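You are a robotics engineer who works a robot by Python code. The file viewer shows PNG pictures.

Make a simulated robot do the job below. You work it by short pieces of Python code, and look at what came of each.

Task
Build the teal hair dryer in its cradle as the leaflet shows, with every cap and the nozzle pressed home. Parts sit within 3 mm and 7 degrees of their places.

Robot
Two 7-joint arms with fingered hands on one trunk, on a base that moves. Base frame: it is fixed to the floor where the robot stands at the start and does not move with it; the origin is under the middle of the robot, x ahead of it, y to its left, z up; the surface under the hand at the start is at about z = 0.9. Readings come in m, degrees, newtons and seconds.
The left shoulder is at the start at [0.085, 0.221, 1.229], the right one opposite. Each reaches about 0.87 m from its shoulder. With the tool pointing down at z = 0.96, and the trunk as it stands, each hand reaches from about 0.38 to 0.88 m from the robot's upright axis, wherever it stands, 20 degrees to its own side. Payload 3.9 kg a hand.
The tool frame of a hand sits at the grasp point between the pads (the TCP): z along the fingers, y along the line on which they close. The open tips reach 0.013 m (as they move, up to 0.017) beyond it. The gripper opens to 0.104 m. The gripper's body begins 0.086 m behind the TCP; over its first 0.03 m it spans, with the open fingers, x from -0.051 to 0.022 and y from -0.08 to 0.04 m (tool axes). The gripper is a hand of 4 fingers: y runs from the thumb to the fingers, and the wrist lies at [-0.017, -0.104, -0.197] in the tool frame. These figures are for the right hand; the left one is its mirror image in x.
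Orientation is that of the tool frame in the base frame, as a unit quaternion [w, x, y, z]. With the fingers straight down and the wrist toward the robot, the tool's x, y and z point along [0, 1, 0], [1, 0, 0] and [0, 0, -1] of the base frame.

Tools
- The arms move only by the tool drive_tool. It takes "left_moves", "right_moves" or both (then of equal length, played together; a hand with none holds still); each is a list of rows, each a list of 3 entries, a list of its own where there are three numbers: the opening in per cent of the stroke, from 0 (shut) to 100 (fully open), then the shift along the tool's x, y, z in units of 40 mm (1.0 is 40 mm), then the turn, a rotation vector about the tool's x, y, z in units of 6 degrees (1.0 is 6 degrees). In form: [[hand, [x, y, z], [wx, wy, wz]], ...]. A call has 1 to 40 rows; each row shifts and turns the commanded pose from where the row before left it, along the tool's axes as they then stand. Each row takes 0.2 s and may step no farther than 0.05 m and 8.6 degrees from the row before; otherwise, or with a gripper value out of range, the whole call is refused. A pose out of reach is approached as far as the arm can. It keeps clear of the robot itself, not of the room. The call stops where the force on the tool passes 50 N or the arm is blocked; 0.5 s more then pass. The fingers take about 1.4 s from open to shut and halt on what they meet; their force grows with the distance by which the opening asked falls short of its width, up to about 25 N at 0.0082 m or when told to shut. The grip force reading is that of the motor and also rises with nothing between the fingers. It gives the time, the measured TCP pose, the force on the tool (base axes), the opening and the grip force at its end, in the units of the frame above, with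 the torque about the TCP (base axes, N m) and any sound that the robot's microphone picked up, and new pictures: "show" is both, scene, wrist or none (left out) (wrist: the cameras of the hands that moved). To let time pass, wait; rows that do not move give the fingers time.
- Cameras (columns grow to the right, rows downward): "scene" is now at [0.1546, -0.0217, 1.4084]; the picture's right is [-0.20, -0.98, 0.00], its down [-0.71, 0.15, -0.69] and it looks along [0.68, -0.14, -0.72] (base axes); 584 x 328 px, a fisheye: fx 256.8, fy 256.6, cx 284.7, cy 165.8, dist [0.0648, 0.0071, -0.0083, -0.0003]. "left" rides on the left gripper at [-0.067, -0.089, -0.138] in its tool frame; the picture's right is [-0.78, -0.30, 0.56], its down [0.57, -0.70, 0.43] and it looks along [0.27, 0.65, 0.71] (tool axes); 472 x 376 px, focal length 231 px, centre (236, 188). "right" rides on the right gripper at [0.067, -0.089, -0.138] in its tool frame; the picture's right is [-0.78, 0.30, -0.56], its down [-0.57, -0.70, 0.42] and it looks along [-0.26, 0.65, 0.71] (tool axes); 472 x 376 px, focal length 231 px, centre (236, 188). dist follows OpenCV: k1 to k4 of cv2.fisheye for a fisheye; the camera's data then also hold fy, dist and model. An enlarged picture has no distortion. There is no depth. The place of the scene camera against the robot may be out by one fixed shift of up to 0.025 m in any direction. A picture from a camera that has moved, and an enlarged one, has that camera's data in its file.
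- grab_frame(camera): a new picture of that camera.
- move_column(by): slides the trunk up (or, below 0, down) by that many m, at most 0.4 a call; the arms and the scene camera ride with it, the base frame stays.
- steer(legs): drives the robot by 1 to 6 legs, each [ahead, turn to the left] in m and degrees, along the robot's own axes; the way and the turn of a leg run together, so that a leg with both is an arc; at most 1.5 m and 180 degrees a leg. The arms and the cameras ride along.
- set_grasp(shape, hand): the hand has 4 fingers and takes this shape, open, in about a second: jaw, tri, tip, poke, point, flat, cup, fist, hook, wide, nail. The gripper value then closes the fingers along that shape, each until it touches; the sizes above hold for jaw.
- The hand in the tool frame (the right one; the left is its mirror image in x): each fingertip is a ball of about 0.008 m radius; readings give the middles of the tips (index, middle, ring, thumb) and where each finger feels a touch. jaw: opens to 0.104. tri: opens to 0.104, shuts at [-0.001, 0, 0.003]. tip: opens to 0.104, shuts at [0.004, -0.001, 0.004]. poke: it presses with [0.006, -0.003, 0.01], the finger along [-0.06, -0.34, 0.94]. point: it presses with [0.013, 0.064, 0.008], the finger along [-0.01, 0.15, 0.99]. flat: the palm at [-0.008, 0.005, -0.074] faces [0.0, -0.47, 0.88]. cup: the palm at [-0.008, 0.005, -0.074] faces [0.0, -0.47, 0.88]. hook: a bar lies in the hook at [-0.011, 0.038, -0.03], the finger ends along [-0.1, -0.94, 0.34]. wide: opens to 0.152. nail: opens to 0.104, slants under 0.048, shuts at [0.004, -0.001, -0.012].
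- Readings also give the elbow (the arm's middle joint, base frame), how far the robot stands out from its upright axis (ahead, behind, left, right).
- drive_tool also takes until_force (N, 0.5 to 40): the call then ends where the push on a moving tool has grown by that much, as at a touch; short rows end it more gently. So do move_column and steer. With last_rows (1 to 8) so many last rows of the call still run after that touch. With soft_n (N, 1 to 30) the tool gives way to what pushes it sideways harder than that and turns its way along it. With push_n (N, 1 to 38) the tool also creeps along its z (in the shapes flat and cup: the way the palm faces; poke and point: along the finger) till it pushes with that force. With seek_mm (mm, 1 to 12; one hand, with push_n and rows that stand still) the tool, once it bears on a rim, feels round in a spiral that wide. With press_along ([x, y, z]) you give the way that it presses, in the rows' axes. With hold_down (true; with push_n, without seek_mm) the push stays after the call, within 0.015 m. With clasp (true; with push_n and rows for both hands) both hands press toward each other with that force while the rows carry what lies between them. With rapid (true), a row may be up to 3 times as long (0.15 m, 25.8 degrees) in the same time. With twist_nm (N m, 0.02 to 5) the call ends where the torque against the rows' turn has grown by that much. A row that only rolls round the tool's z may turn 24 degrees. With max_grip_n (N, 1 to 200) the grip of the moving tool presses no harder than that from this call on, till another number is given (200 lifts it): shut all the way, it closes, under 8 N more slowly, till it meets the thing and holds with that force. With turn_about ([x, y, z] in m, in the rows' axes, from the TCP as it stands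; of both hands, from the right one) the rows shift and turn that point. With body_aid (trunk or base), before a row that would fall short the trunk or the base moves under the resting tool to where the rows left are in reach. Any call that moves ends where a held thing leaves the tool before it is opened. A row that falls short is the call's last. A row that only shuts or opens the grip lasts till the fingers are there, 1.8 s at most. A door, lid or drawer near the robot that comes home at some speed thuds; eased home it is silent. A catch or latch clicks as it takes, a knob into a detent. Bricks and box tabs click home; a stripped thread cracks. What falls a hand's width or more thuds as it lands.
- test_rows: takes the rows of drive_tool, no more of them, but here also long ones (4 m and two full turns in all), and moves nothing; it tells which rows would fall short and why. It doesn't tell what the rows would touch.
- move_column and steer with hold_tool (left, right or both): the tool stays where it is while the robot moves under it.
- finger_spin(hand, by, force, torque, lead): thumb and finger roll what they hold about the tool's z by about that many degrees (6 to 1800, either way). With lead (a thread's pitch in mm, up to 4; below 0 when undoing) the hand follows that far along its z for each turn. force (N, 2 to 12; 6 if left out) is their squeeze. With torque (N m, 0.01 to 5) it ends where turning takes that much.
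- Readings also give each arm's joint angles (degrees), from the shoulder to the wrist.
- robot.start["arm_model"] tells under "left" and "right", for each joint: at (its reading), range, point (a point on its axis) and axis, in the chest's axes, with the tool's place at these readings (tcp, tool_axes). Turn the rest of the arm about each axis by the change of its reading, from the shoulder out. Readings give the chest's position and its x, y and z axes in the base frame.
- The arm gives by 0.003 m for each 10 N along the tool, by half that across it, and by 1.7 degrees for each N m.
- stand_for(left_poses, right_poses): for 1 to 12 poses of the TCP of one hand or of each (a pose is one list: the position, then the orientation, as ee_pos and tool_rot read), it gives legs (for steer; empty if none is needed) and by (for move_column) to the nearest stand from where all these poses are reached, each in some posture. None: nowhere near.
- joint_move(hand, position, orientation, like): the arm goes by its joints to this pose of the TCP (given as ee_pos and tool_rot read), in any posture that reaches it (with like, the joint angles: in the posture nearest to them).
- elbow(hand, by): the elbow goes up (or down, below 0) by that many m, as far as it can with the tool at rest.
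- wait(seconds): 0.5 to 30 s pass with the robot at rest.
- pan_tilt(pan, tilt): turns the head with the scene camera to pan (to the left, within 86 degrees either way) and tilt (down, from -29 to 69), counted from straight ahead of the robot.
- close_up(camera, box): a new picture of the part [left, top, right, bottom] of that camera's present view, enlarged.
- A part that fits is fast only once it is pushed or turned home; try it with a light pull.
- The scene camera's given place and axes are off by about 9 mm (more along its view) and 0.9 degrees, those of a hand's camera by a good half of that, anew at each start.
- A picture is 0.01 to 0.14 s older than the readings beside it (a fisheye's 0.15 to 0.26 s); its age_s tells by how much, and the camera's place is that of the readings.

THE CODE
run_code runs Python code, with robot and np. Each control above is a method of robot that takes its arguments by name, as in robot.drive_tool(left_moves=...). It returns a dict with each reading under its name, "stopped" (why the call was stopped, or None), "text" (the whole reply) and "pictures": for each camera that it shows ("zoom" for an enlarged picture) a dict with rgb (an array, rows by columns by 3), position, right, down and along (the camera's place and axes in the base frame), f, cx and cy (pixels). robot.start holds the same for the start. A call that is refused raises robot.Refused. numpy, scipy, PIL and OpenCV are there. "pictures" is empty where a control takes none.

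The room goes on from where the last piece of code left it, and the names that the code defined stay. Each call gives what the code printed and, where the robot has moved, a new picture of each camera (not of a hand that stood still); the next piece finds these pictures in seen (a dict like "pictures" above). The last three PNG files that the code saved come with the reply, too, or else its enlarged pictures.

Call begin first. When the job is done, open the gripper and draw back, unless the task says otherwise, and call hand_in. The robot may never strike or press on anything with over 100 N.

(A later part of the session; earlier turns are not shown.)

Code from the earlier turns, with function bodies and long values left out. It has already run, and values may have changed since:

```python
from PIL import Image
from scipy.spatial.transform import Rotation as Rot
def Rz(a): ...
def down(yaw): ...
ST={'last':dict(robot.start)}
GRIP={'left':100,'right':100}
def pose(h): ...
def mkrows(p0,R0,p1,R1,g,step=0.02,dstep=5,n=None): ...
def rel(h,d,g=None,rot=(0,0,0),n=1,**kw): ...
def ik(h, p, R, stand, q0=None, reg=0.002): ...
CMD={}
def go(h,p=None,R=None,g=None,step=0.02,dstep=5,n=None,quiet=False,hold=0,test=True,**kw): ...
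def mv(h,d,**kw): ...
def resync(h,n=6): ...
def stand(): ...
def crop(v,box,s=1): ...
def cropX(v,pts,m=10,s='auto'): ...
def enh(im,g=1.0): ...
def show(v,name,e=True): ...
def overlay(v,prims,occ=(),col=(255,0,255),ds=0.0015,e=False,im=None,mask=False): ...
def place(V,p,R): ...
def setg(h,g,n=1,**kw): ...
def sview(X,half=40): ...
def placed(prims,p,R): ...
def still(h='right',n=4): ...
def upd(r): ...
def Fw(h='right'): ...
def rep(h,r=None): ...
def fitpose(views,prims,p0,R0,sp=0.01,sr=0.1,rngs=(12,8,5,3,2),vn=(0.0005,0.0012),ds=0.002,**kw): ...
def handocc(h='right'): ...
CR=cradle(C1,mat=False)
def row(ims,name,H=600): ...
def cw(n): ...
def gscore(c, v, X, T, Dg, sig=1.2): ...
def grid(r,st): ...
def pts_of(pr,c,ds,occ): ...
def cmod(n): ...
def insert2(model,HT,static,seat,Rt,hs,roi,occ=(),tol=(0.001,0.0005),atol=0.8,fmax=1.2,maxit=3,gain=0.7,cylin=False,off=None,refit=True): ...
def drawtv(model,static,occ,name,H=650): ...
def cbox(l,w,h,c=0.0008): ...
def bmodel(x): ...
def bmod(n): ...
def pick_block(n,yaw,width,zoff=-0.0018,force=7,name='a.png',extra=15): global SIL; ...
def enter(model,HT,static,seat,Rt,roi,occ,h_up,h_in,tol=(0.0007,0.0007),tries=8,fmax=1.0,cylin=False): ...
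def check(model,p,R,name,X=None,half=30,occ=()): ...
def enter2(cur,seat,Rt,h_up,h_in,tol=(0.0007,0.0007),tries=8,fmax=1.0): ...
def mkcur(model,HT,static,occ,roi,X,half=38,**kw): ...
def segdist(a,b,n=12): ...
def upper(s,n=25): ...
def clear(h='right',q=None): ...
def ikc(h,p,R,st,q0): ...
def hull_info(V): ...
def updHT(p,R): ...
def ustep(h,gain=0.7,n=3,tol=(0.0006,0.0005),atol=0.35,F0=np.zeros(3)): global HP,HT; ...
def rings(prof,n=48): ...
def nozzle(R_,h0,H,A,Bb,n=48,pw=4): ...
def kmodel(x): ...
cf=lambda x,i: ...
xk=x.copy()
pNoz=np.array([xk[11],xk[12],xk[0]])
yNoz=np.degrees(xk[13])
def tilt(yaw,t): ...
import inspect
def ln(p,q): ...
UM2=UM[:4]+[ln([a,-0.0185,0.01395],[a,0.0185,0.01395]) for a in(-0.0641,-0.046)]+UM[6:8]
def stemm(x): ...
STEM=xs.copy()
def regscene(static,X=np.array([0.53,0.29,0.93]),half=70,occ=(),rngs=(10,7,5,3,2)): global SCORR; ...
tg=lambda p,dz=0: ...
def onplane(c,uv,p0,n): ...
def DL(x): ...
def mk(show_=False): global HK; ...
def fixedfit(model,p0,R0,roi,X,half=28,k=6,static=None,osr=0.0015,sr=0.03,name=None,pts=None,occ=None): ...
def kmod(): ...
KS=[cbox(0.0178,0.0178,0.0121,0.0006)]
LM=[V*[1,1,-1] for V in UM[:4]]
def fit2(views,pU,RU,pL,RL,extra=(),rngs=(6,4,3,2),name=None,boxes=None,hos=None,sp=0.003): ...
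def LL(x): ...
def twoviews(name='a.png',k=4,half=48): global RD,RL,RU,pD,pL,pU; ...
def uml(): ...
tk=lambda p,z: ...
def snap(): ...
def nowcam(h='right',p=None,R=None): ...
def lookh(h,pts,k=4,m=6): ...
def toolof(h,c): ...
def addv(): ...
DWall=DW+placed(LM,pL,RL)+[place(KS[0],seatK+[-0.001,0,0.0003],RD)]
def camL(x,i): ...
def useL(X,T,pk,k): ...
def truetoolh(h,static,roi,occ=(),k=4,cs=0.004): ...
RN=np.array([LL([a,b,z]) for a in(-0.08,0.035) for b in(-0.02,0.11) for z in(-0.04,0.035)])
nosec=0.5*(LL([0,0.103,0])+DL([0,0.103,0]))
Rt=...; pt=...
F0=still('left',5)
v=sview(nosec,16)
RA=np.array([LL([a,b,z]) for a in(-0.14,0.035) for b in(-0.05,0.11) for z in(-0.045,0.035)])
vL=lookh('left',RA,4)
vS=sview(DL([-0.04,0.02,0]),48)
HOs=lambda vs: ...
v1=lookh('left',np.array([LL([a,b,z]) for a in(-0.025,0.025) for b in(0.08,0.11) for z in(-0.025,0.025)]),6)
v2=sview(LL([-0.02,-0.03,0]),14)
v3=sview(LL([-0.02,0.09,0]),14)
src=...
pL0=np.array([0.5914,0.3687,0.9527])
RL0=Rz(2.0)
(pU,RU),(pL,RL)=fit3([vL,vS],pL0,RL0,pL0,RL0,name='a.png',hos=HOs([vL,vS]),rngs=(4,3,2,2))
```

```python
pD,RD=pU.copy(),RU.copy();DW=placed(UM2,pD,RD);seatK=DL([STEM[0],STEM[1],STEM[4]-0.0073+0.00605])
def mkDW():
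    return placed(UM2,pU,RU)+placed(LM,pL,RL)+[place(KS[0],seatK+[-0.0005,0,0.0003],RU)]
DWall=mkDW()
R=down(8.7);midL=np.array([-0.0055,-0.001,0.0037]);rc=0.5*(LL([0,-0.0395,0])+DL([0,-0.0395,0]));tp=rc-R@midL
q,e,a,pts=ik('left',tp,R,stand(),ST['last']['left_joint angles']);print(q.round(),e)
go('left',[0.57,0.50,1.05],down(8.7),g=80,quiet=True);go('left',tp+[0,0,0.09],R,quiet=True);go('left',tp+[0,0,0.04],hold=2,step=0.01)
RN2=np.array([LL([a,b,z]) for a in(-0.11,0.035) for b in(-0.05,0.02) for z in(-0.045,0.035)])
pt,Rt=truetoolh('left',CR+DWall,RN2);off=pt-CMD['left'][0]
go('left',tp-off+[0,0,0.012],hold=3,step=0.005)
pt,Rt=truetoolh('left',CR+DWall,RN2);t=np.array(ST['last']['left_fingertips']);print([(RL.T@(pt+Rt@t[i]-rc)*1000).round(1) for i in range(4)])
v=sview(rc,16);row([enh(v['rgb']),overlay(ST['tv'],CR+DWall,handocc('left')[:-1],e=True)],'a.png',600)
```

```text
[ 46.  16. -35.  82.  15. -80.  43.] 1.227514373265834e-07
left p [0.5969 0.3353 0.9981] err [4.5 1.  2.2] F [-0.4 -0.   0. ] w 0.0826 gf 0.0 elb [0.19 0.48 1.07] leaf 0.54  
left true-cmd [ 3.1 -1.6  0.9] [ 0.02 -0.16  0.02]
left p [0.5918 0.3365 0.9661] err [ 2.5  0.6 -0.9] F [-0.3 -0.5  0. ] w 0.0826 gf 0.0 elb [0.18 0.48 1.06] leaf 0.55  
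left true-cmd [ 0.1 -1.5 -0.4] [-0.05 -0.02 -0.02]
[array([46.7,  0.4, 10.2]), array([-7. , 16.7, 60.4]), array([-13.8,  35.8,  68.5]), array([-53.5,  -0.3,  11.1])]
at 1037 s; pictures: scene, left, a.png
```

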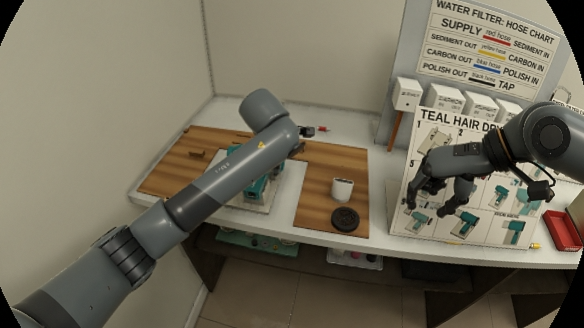

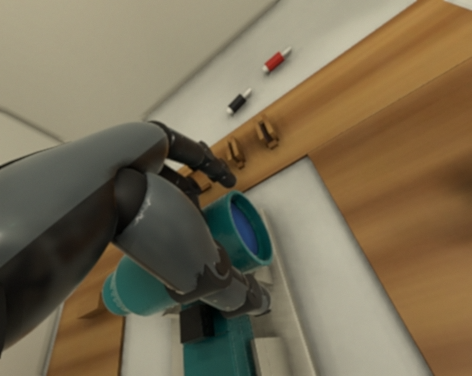

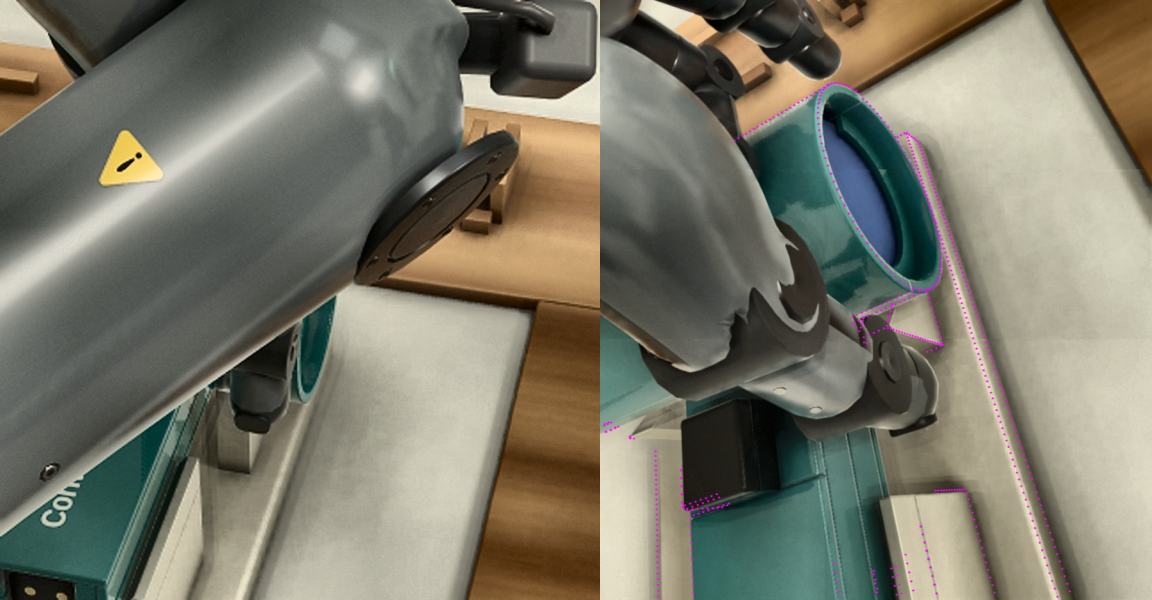

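```python
F0=still('left',5)
mv('left',[0.0022,0,-0.0105],hold=3,step=0.003);print((Fw('left')-F0).round(1))
pt,Rt=truetoolh('left',CR+DWall,RN2);t=np.array(ST['last']['left_fingertips']);print([(RL.T@(pt+Rt@t[i]-rc)*1000).round(1) for i in (0,3)])
pr,Rr=pose('left');print([(RL.T@(pr+Rr@t[i]-rc)*1000).round(1) for i in (0,3)])
for g in(68,63,60):
    setg('left',g,max_grip_n=3);print(g,(still('left')-F0).round(1),ST['last']['left_width'],ST['last'].get('left_touch'))
    if ST['last'].get('left_touch'): break
v=lookh('left',RN2,4);show(v,'a.png')
```

```text
!! resync None [ 0.0009 -0.0006  0.0073]
[]
>> heard: snap
left p [0.5924 0.3353 0.9638] err [0. 0. 0.] F [-0.8  0.8  8.4] w 0.0826 gf 0.1 elb [0.18 0.48 1.06] leaf 0.55 [None, [0.0109, 0.0015, -0.0235], None, None] 
[-1.   1.   8.5]
left true-cmd [-0.2 -2.3 -0.4] [0.58 0.19 0.12]
[array([49.5, -1. ,  6.7]), array([-50.7,  -1.9,   7.9])]
[array([49.8,  1.3,  7.7]), array([-50.4,   0.3,   7.9])]
68 [-1.2  1.3  9.2] 0.0716 [None, [0.0107, 0.0015, -0.0228], None, None]
at 1042 s; pictures: scene, left, a.png
```

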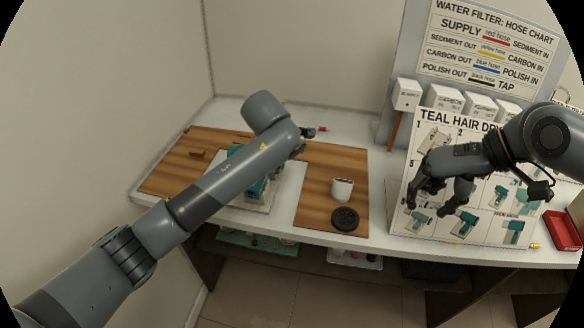

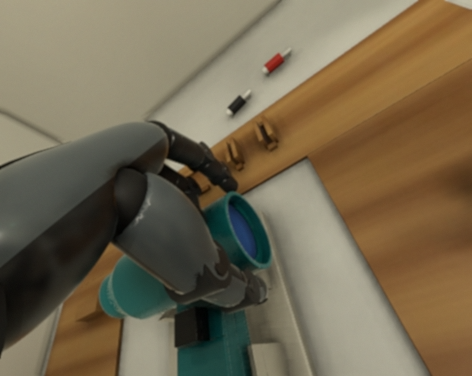

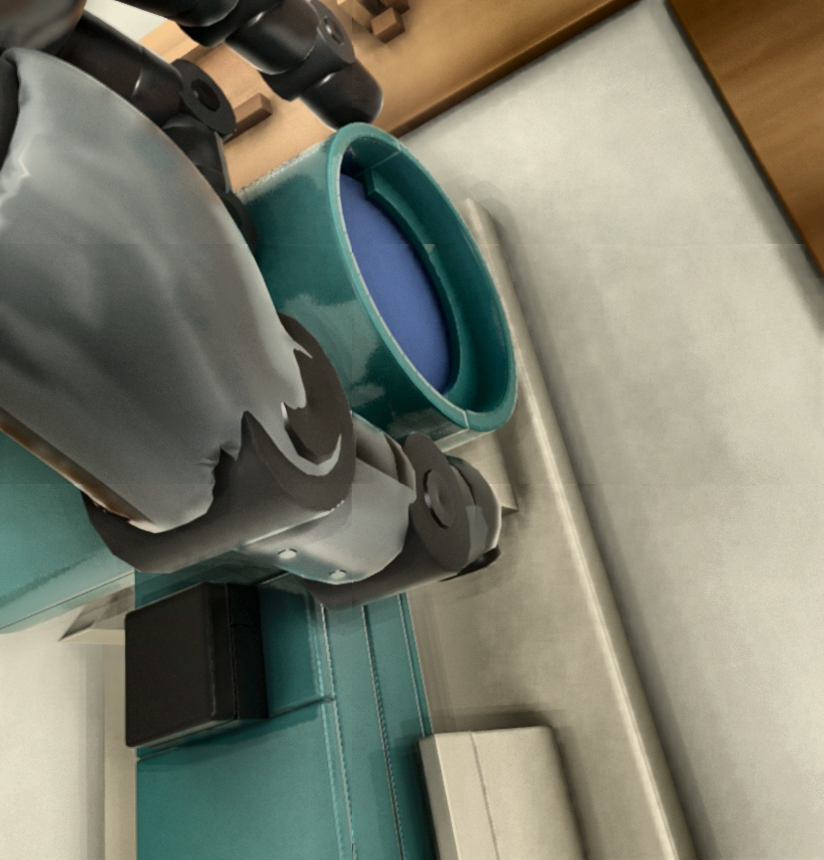

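```python
HEARD=[]
class Rb_:
    def __init__(s,r): s._r=r
    def __getattr__(s,n):
        a=getattr(s._r,n)
        if not callable(a) or isinstance(a,type): return a
        def f(*x,**k):
            r=a(*x,**k)
            if isinstance(r,dict):
                for l in r.get('text','').split('\n'):
                    if 'heard' in l: HEARD.append((r.get('clock'),n,l));print('SOUND',n,l)
            return r
        return f
if not hasattr(robot,'_r'): robot=Rb_(robot)
setg('left',80,max_grip_n=3)
rel('left',[0,0,0.012],n=3);rel('left',[0,0,0.05],n=5);resync('left')
go('left',[0.57,0.48,1.06],down(5),quiet=True);go('left',[0.57,0.53,1.01],tilt(5,-40),g=80,hold=2,quiet=True);rep('left')
vL=lookh('left',RA,4);vS=sview(DL([-0.04,0.02,0]),48)
(pU,RU),(pL,RL)=fit3([vL,vS],pL0,RL0,pL0,RL0,name='a.png',hos=HOs([vL,vS]),rngs=(4,3,2,2))
v1=lookh('left',np.array([LL([a,b,z]) for a in(-0.025,0.025) for b in(0.08,0.11) for z in(-0.025,0.025)]),6);v2=sview(LL([-0.02,-0.03,0]),14);v3=sview(LL([-0.12,0.0,0]),14)
row([enh(v1['rgb']),enh(v2['rgb']),enh(v3['rgb'])],'b.png',580)
```

```text
[0.5936 0.3349 1.019 ] [0.0007 0.0008 0.0007] [0.06 0.07 0.06]
left p [0.5699 0.53   1.0082] err [-0.1 -0.  -1.8] F [0.1 0.1 0.1] w 0.0825 gf 0.0 elb [0.13 0.56 1.05] leaf 0.63  
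[(0, 0, 307, 0.53), (0, 1, 438, 0.32), (0, 2, 119, 0.33), (1, 0, 624, 0.61), (1, 1, 511, 0.36), (1, 2, 219, 0.57)]
U [-0.62 -1.3   0.34] [ 0.26  0.26 -0.73]
L [-0.43 -1.17  0.34] [ 0.26  0.26 -0.24]
U-L at rear,nose,handle end [array([-0.6, -0.1,  0. ]), array([ 0.7, -0.1,  0. ]), array([-0.2,  1. , -0. ])]
at 1054 s; pictures: scene, left, a.png, b.png
```

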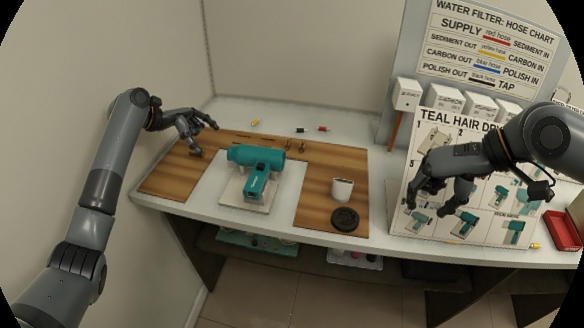

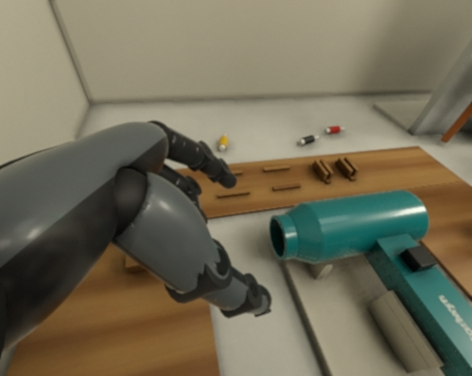

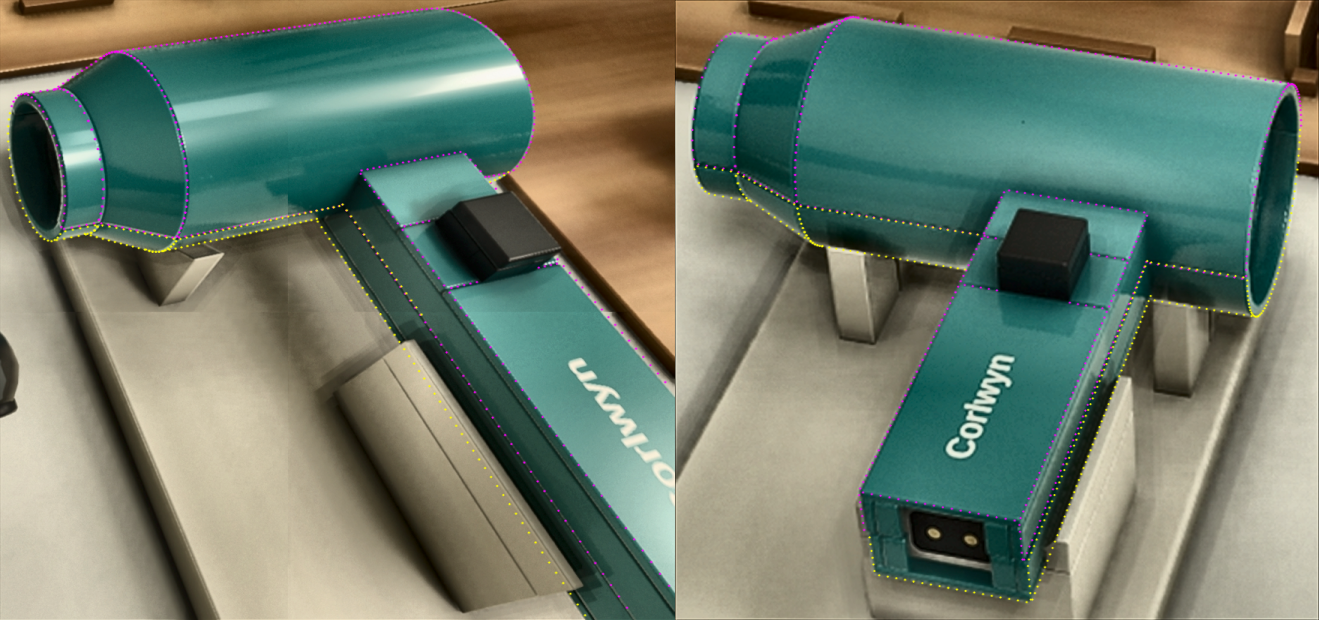

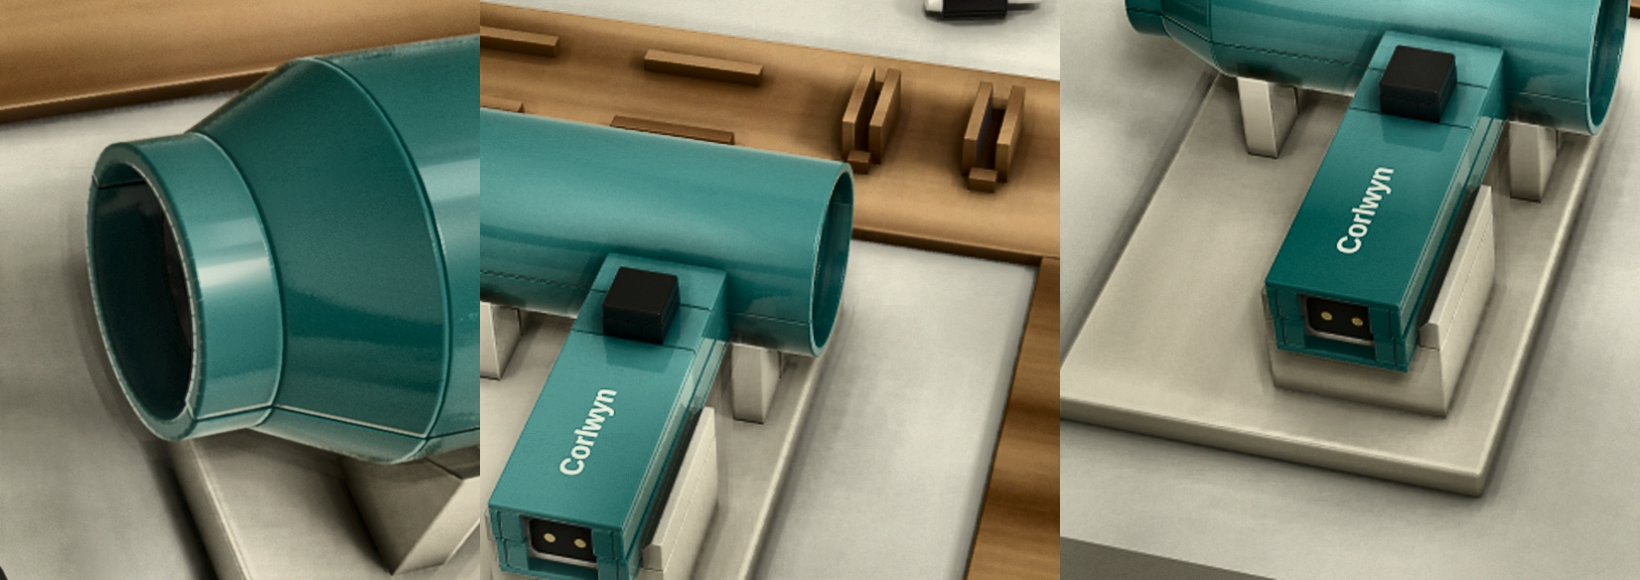

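```python
pD,RD=pU.copy(),RU.copy();DW=placed(UM2,pD,RD);seatK=DL([STEM[0],STEM[1],STEM[4]-0.0073+0.00605]);DWall=mkDW()
def raw(ds,hold=3,dR=None,**kw):
    # ds: {hand: shift}; no resync on give
    mvs={}
    for h,d in ds.items():
        p,R=CMD[h];R1=R if not dR or h not in dR else dR[h]@R
        mvs[h+'_moves']=mkrows(p,R,p+np.array(d,float),R1,GRIP[h],n=1)+[[float(GRIP[h]),[0,0,0],[0,0,0]]]*hold;CMD[h]=(p+np.array(d,float),R1)
    r=upd(robot.drive_tool(**mvs,**kw))
    if r['stopped'] or 'short' in r['text']: print('!!',r['stopped'],[l for l in r['text'].split('\n') if 'short' in l])
    return r
def press(h,d,Fmax,smax,step=0.0012,kl=0.00025):
    d=np.array(d,float);F0=still(h,5);s=0;lat=np.zeros(3);log=[]
    while s<smax:
        raw({h:d*step+lat});s+=step;F=Fw(h)-F0;fl=F-d*(F@d);lat=fl*kl*(np.linalg.norm(fl)>0.7);log.append('%.1f/%.1f'%(-F@d,np.linalg.norm(fl)))
        if -F@d>Fmax: break
    print(' press',log,ST['last'].get(h+'_touch'));return s
go('left',[0.57,0.48,1.06],down(5),quiet=True)
r=upd(robot.set_grasp(shape='poke',hand='left'));GRIP['left']=100;still('left',3);tipL=np.array(ST['last']['left_fingertips'][0]);print(ST['last']['left_fingertips'])
fL=np.array([0.06,-0.34,0.94]);fL/=np.linalg.norm(fL);ax=np.cross(fL,[0,0,1]);RfL=Rot.from_rotvec(ax/np.linalg.norm(ax)*np.arccos(fL[2])).as_matrix()
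RpL=down(-30)@RfL;print(RpL@fL)
def poke_at(X,Fmax,name=None):
    tp=X+[0,0,0.009]-RpL@tipL
    go('left',tp+[0,0,0.04],RpL,quiet=True);go('left',tp+[0,0,0.012],hold=2,step=0.008,quiet=True)
    pr,Rr=pose('left');e=pr-CMD['left'][0];print(' read err',(e*1000).round(1))
    raw({'left':np.r_[-e[:2]*0.7,-0.006]});s=press('left',[0,0,-1],Fmax,0.022)
    if name: show(sview(X,18),name)
    raw({'left':[0,0,s/2]},hold=0);raw({'left':[0,0,s/2]},hold=0);mv('left',[0,0,0.035],quiet=True)
poke_at(DL([0,0.055,0.031]),10,'a.png')
```

```text
[[-0.0059, -0.0096, -0.0008], [0.0116, -0.003, -0.0454], [0.0301, -0.0059, -0.0543], [-0.0173, -0.0029, -0.0348]]
[-0.  0. -1.]
 read err [-1.3  0.2 -0.8]
 press ['0.0/0.3', '-0.4/0.5', '0.1/0.4', '0.1/0.2', '1.0/0.1', '0.8/0.2', '2.1/1.5', '5.0/1.0', '6.0/0.7', '7.5/0.7', '9.2/2.3', '10.4/2.1'] [[-0.0094, -0.0009, 0.0095], None, None, None]
at 1079 s; pictures: scene, left, a.png
```

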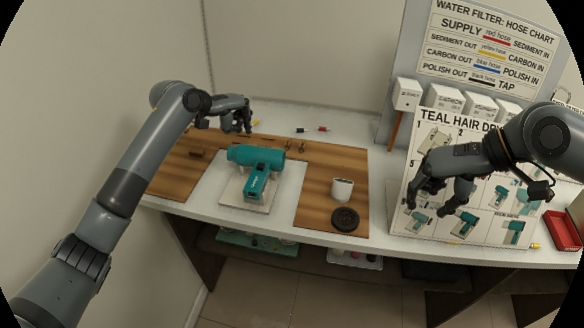

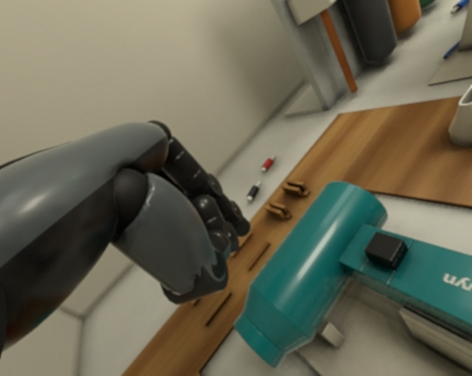

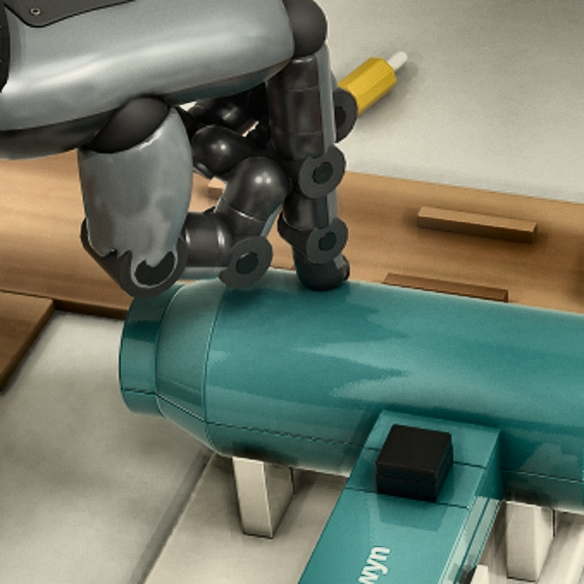

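```python
print(ST['last']['left_fingertips']);tipL=np.array(ST['last']['left_fingertips'][0])
poke_at(DL([STEM[0],0,0.0265]),18,'a.png')
print(ST['last']['left_fingertips']);tipL=np.array(ST['last']['left_fingertips'][0])
poke_at(DL([-0.105,0,0.014]),9,'b.png');print(HEARD)
```

```text
[[-0.0069, 0.0002, 0.0029], [0.0116, -0.003, -0.0454], [0.0301, -0.0059, -0.0543], [-0.0072, -0.004, -0.0399]]
 read err [ 1.2  1.2 -2.7]
 press ['-0.3/0.6', '-0.5/0.4', '-0.0/0.5', '0.7/0.5', '2.9/0.5', '4.4/0.8', '4.9/0.6', '6.8/0.8', '8.4/0.9', '10.1/2.0', '10.9/2.1', '12.6/0.4', '14.4/1.2', '15.8/0.7', '18.2/5.4'] [[-0.0057, 0.0015, 0.0107], None, None, None]
[[-0.0069, 0.0001, 0.003], [0.0116, -0.003, -0.0454], [0.0301, -0.0059, -0.0543], [-0.0065, -0.0042, -0.0402]]
 read err [ 1.1  1.3 -2.3]
 press ['-0.1/0.1', '0.1/0.5', '0.0/0.4', '0.9/0.7', '2.4/0.9', '5.6/2.2', '6.8/3.0', '8.4/2.5', '8.2/1.7', '9.7/2.4'] [[-0.0049, -0.007, 0.0074], None, None, None]
[]
at 1119 s; pictures: scene, left, a.png, b.png
```

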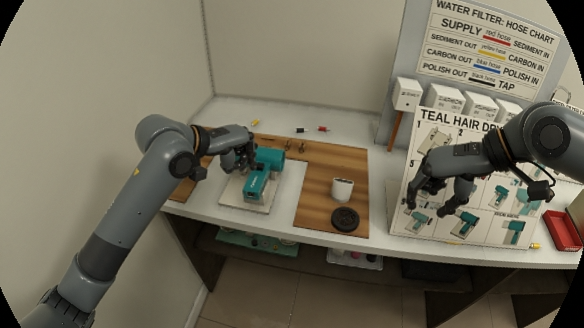

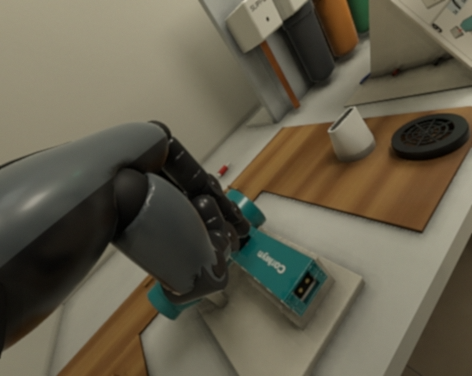

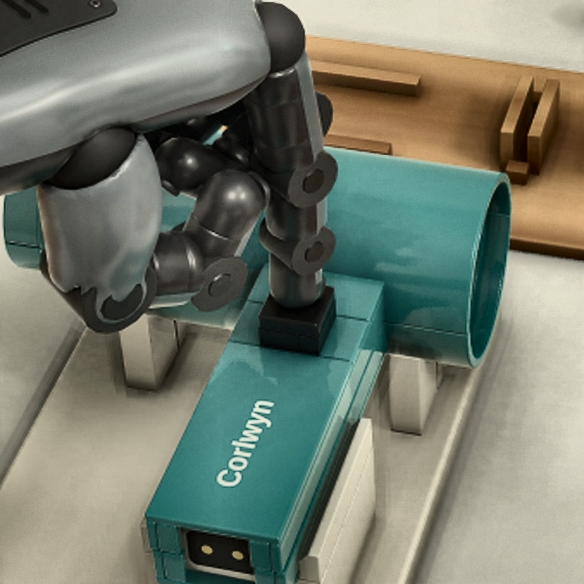

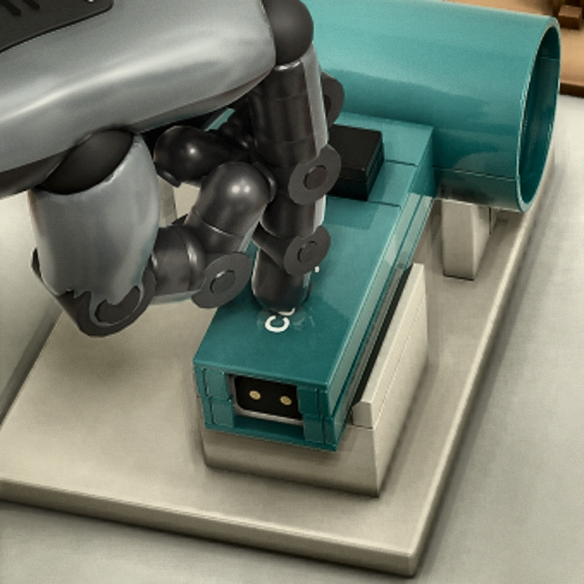

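```python
mv('left',[0,0,0.03],quiet=True);upd(robot.set_grasp(shape='tip',hand='left'));GRIP['left']=33
R=down(-76.4);hk=np.array([-0.0043,-0.0015,0.0085]);tp=seatK+[-0.0005,0,0]-R@hk
go('left',tp+[0,0,0.06],R,quiet=True);go('left',tp+[0,0,0.018],hold=2,step=0.008)
RKn=np.array([DL([a,b,z]) for a in(-0.14,-0.03) for b in(-0.03,0.08) for z in(-0.045,0.03)])
pt,Rt=truetoolh('left',CR+DWall,RKn);off=pt-CMD['left'][0]
go('left',tp-off+[0,0,0.004],hold=3,step=0.005)
for it in range(3):
    pt,Rt=truetoolh('left',CR+DWall,RKn);e=pt-tp;print((e*1000).round(1))
    if np.abs(e).max()<0.0008: break
    mv('left',-e,hold=3,quiet=True,step=0.002)
v=sview(seatK,14);row([enh(v['rgb']),overlay(ST['tv'],CR+DWall,handocc('left')[:-1],e=True)],'a.png',700);rep('left')
```

```text
left p [0.5386 0.368  0.9996] err [-1.1  1.4 -0.3] F [ 0.2 -0.1 -0.2] w 0.0341 gf 0.0 elb [0.19 0.54 1.11] leaf 0.60  
left true-cmd [-0.9 -0.  -1.4] [ 0.35 -0.06  0.48]
left p [0.5405 0.3671 0.9862] err [-0.1  0.4 -1.1] F [0.  0.1 0.2] w 0.0341 gf 0.0 elb [0.19 0.53 1.11] leaf 0.60  
left true-cmd [-0.3 -0.6 -1.6] [0.14 0.09 0.31]
[ 0.6 -0.6  3.8]
left true-cmd [ 0.4 -0.3 -0.8] [0.19 0.07 0.34]
[0.6 0.3 0.9]
left true-cmd [ 0.2 -0.3 -1.2] [ 0.23 -0.    0.38]
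[-0.1  0.1 -0.4]
left p [0.5407 0.3686 0.9819] err [ 1.3  1.7 -0.8] F [-0.5 -0.  -0.1] w 0.0341 gf 0.0 elb [0.19 0.53 1.11] leaf 0.60
at 1129 s; pictures: scene, left, a.png
```

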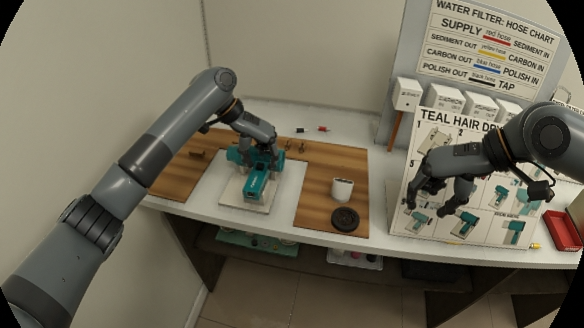

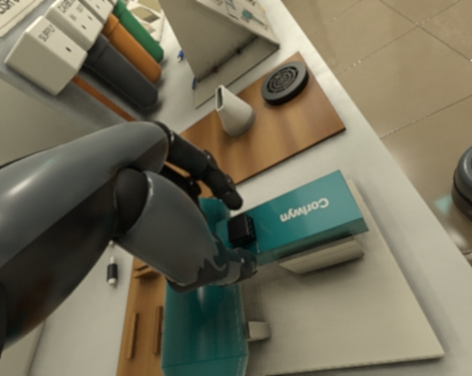

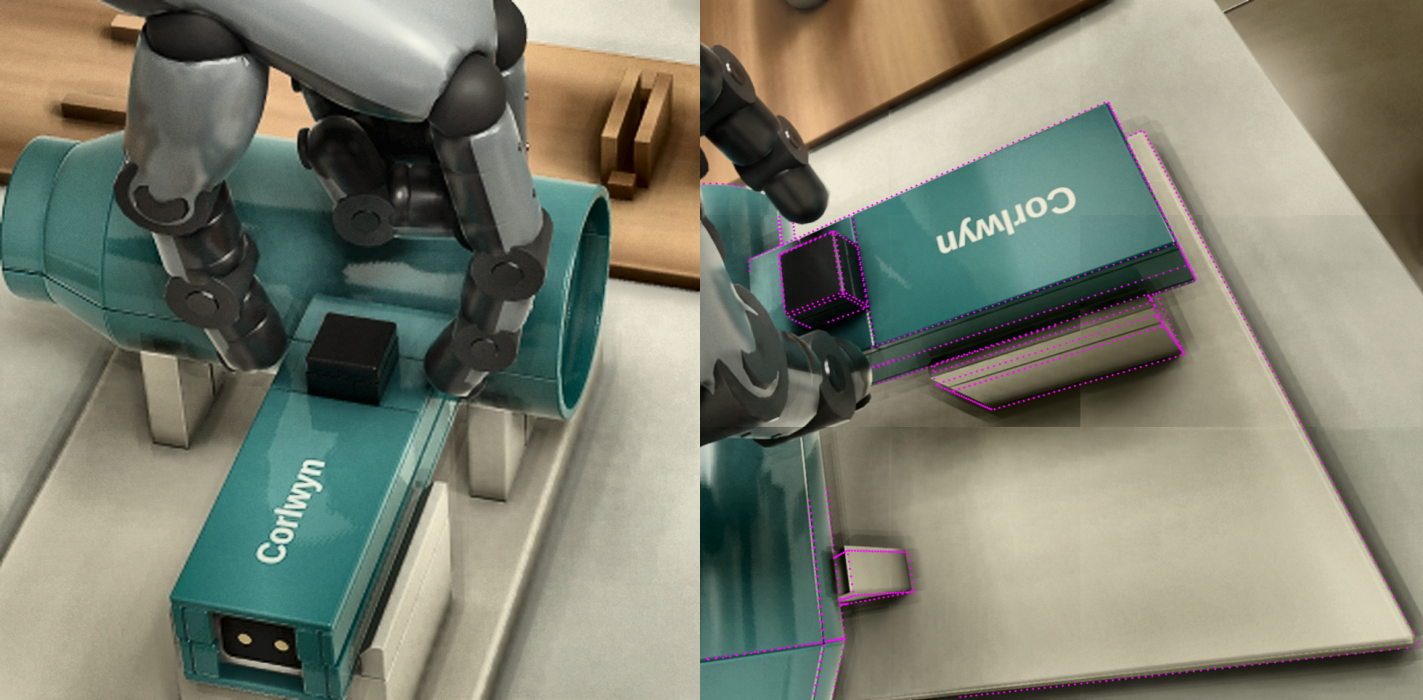

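```python
setg('left',23,max_grip_n=5);still('left');setg('left',0,max_grip_n=5);F0=still('left',6);rep('left')
Pz=np.array([DL([a,b,z]) for a in(-0.14,0.0) for b in(-0.04,0.04) for z in(-0.025,0.03)])
def snap(): return enh(cropX(sview(DL([-0.08,0,0]),18),Pz,s=2)['rgb'])
ims=[snap()];up=0
for i in range(3):
    raw({'left':[0,0,0.0014]},hold=4);up+=0.0014;F=Fw('left')-F0;print(F.round(1),ST['last']['left_width'],ST['last'].get('left_touch'));ims.append(snap())
    if F[2]<-2.5: break
row([ims[0],ims[-2],ims[-1]],'a.png',650)
```

```text
left p [0.5405 0.3679 0.9821] err [ 1.2  0.9 -0.6] F [ 1.3 -0.5  0.3] w 0.0194 gf 5.2 elb [0.19 0.53 1.11] leaf 0.60 [[-0.004, 0.0184, 0.0129], None, None, [-0.0033, -0.02, 0.0123]] 
[-0.8 -0.5 -2.1] 0.0193 [[-0.0044, 0.0183, 0.0128], None, None, [-0.0037, -0.0197, 0.0119]]
[-1.3  0.5 -2. ] 0.0193 [[-0.0036, 0.0185, 0.0127], None, None, [-0.0034, -0.0194, 0.0119]]
[ 0.1 -0.3 -2.8] 0.0193 [[-0.0037, 0.0179, 0.0126], None, None, [-0.0033, -0.0202, 0.012]]
at 1137 s; pictures: scene, left, a.png
```

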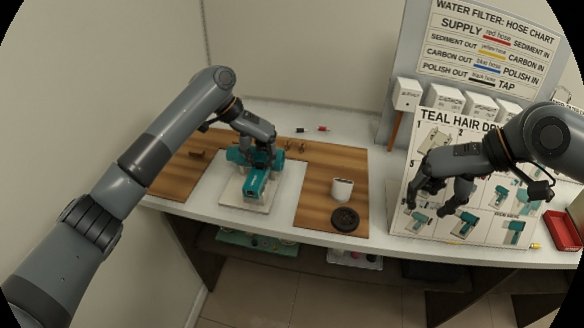

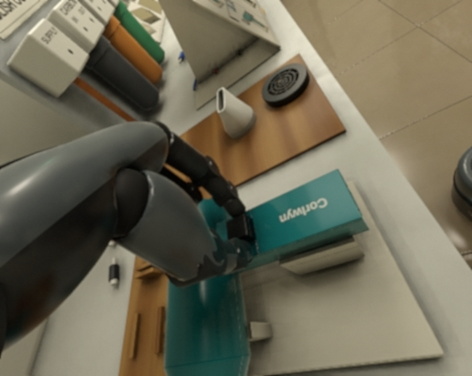

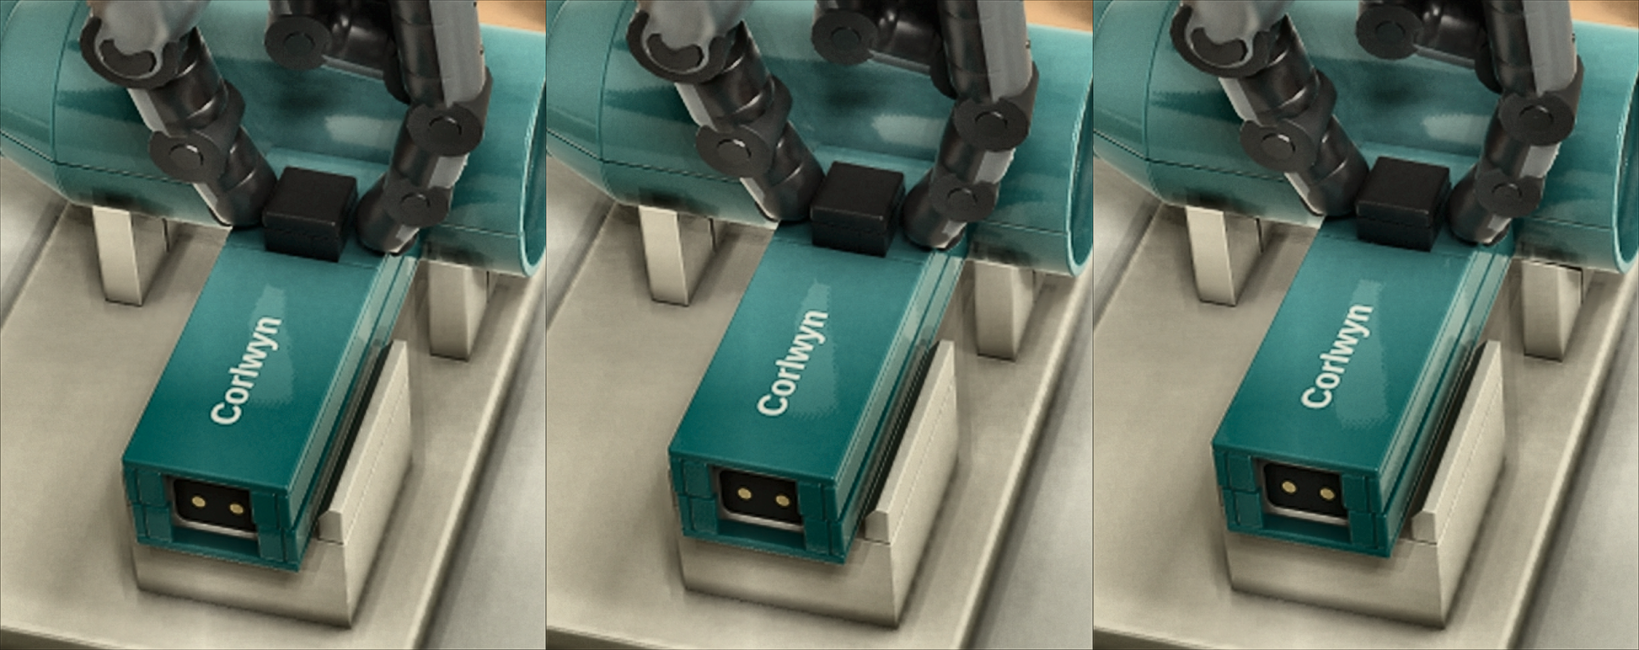

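```python
for i in range(4):
    raw({'left':[0,0,-0.0012]},hold=3);F=Fw('left')-F0;print(F.round(1))
    if F[2]>0: break
setg('left',27,max_grip_n=5);setg('left',33);still('left')
raw({'left':[0,0,0.0028]});pt,Rt=truetoolh('left',CR+DWall,RKn);print(((pt-tp)*1000).round(1))
setg('left',23,max_grip_n=5);still('left');rep('left');setg('left',0,max_grip_n=5);F0=still('left',6);rep('left')
show(sview(seatK,14),'a.png')
```

```text
[ 0.4 -0.3 -1.5]
[-1.2  0.2 -1.5]
[-0.1  0.7 -1.8]
[-0.9  0.5 -1. ]
left true-cmd [-0.2 -0.3 -0.8] [0.26 0.13 0.12]
[-0.6  0.   2.2]
left p [0.5399 0.3682 0.9848] err [ 0.5  1.3 -0.1] F [ 0.2 -0.4  0.2] w 0.0248 gf 0.0 elb [0.19 0.53 1.11] leaf 0.60  
left p [0.5399 0.3684 0.9847] err [ 0.5  1.4 -0.2] F [-0.1  0.3  0.3] w 0.0159 gf 4.7 elb [0.19 0.53 1.11] leaf 0.60 [[-0.0057, 0.008, 0.0046], None, None, [-0.0015, -0.0099, 0.0034]]
at 1149 s; pictures: scene, left, a.png
```

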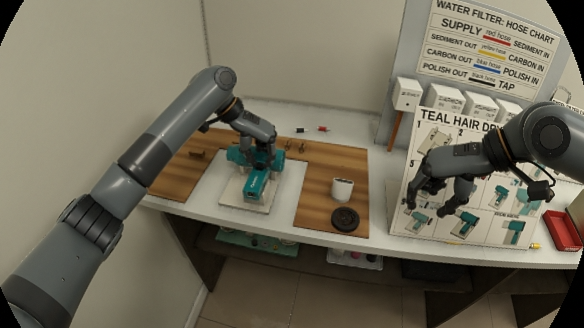

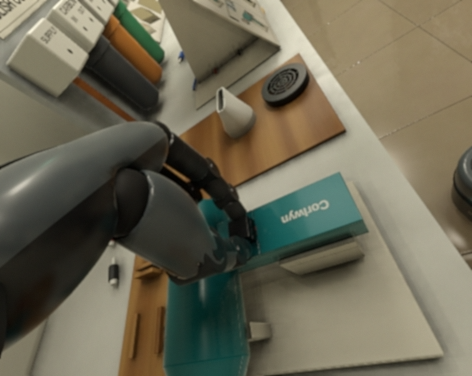

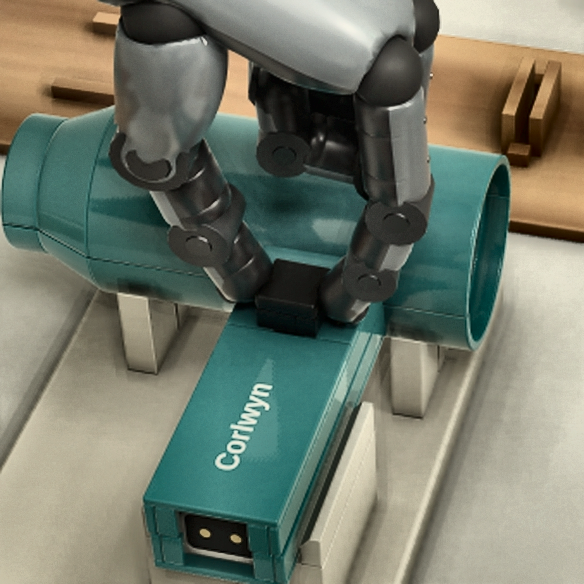

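```python
ims=[snap()];up=0
for i in range(4):
    raw({'left':[0,0,0.0011]},hold=4);up+=0.0011;F=Fw('left')-F0;print(F.round(1),ST['last']['left_width'],ST['last'].get('left_touch'));ims.append(snap())
    if F[2]<-1.6: break
row([ims[0],ims[-2],ims[-1]],'a.png',650)
for i in range(6):
    raw({'left':[0,0,-0.0011]},hold=3);F=Fw('left')-F0;print(F.round(1))
    if F[2]>0.5: break
setg('left',25,max_grip_n=5);setg('left',35);still('left');rep('left')
```

```text
[ 0.2 -0.1 -1.5] 0.0158 [[-0.007, 0.0087, 0.0041], None, None, [-0.001, -0.0096, 0.0029]]
[ 0.2 -0.2 -1.5] 0.0158 [[-0.0072, 0.0076, 0.0039], None, None, [-0.0002, -0.01, 0.0027]]
[ 0.6 -0.5 -1.8] 0.0158 [[-0.0068, 0.0084, 0.0045], None, None, [-0.0011, -0.0098, 0.0028]]
[ 0.4  0.3 -1.7]
[ 1.2  0.  -1.6]
[-0.1 -0.2 -0.6]
[1.5 0.1 2.4]
left p [0.5392 0.368  0.9837] err [-0.2  1.  -0.1] F [ 0.1  0.1 -0. ] w 0.0341 gf 0.0 elb [0.19 0.53 1.1 ] leaf 0.60
at 1159 s; pictures: scene, left, a.png
```

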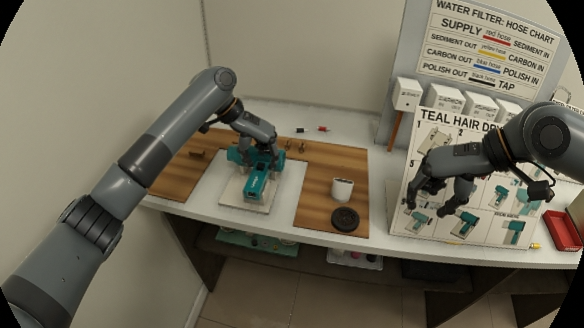

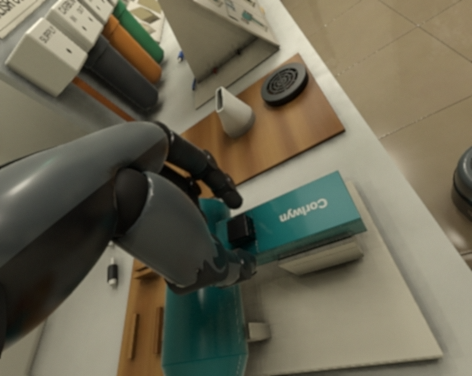

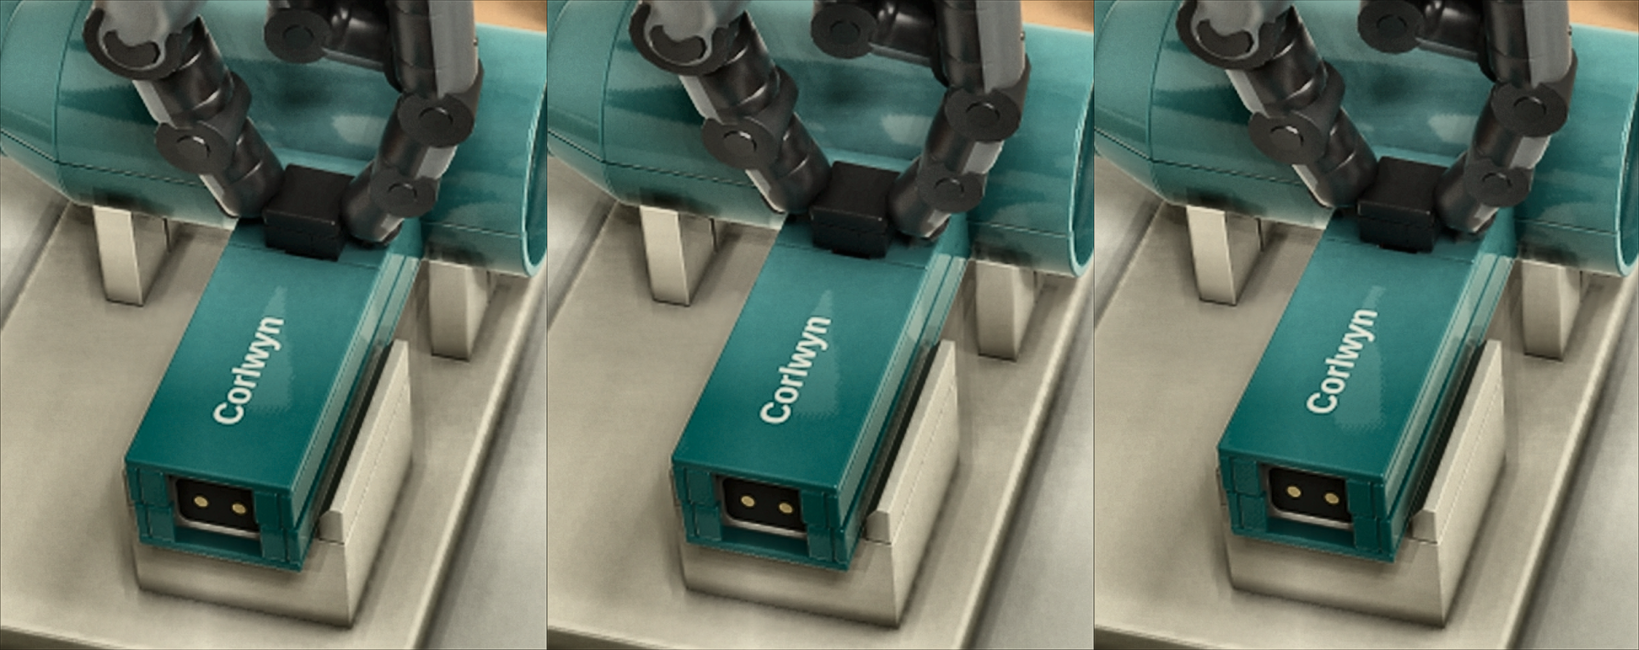

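```python
mv('left',[0,0,0.07],step=0.008,quiet=True)
go('right',[0.385,-0.02,1.08],down(75),quiet=True);clear()
upd(robot.set_grasp(shape='tri',hand='left'));GRIP['left']=75
def handfith(h,model,pe,Re,k=4,sp=0.002,sr=0.01,osr=0.004,name=None,occ=(),pad=8):
    A=place(np.concatenate(model),pe,Re);v=lookh(h,A,k,m=pad);HO=handocc(h)[:-1]+list(occ)
    if np.max(osr)>0:
        X,T=pts_of(placed(model,pe,Re),v,0.002,HO);Dg=grid(osr,0.0005);sc=gscore(v,v,X,T,Dg)/len(X)-0.02*(Dg**2).sum(1)/0.004**2;pe=pe+Dg[sc.argmax()]
    p,R,vv=fitpose([v],model,pe,Re,sp=sp,sr=sr,vn=(1e-5,1e-5),rngs=(5,3,2),occ=HO,ds=0.0015);ST['hv']=v
    if name: Image.fromarray(overlay(crop(v,[0,0,9999,9999],700/v['rgb'].shape[0]),placed(model,p,R),HO,e=True)).save(name)
    return p,R
NZ=[nozzle(*xk[14:19])];RNz=Rz(yNoz);print(pNoz,yNoz)
RL_pick=tilt(yNoz-180,45);gN=np.array([0.0005,-0.001,0.0035]);hN=0.030
tpN=pNoz+[0,0,hN]-RL_pick@gN
go('left',[0.53,0.27,1.08],tilt(-88,25),quiet=True)
go('left',tpN+[-0.02,0.0,0.075],RL_pick,hold=2);print(ST['last']['left_fingertips'],np.round(ST['last']['left_joint angles']))
SIL=set();pn,Rn=handfith('left',NZ,pNoz,RNz,k=5,sr=[0.003,0.003,0.02],name='a.png');print((pn-pNoz)*1000)
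```

```text
clearance: forearm 0.234 upper 0.528 [95.0, 116.0, -89.0, 136.0, 128.0, -52.0, -36.0]
[0.5533 0.1609 0.9034] 87.66185423780621
left p [0.531  0.1616 1.0105] err [ 0.6  1.6 -0.1] F [ 0.6 -0.2 -0. ] w 0.0805 gf 0.0 elb [0.17 0.49 1.04] leaf 0.56  
[[-0.0106, 0.0469, 0.0036], [0.0114, 0.0471, 0.0031], [0.0301, -0.007, -0.0542], [-0.0003, -0.0479, 0.003]] [ 44.  23. -45. 105.  43. -57. -50.]
n [158] med [0.2]
pose [0.5547 0.1595 0.9055] [ 0.15  0.07 88.24] sd [0.14 0.1  0.16] [0.1  0.13 0.32]
[ 1.3359 -1.3879  2.0387]
at 1168 s; pictures: scene, right, left, a.png
```

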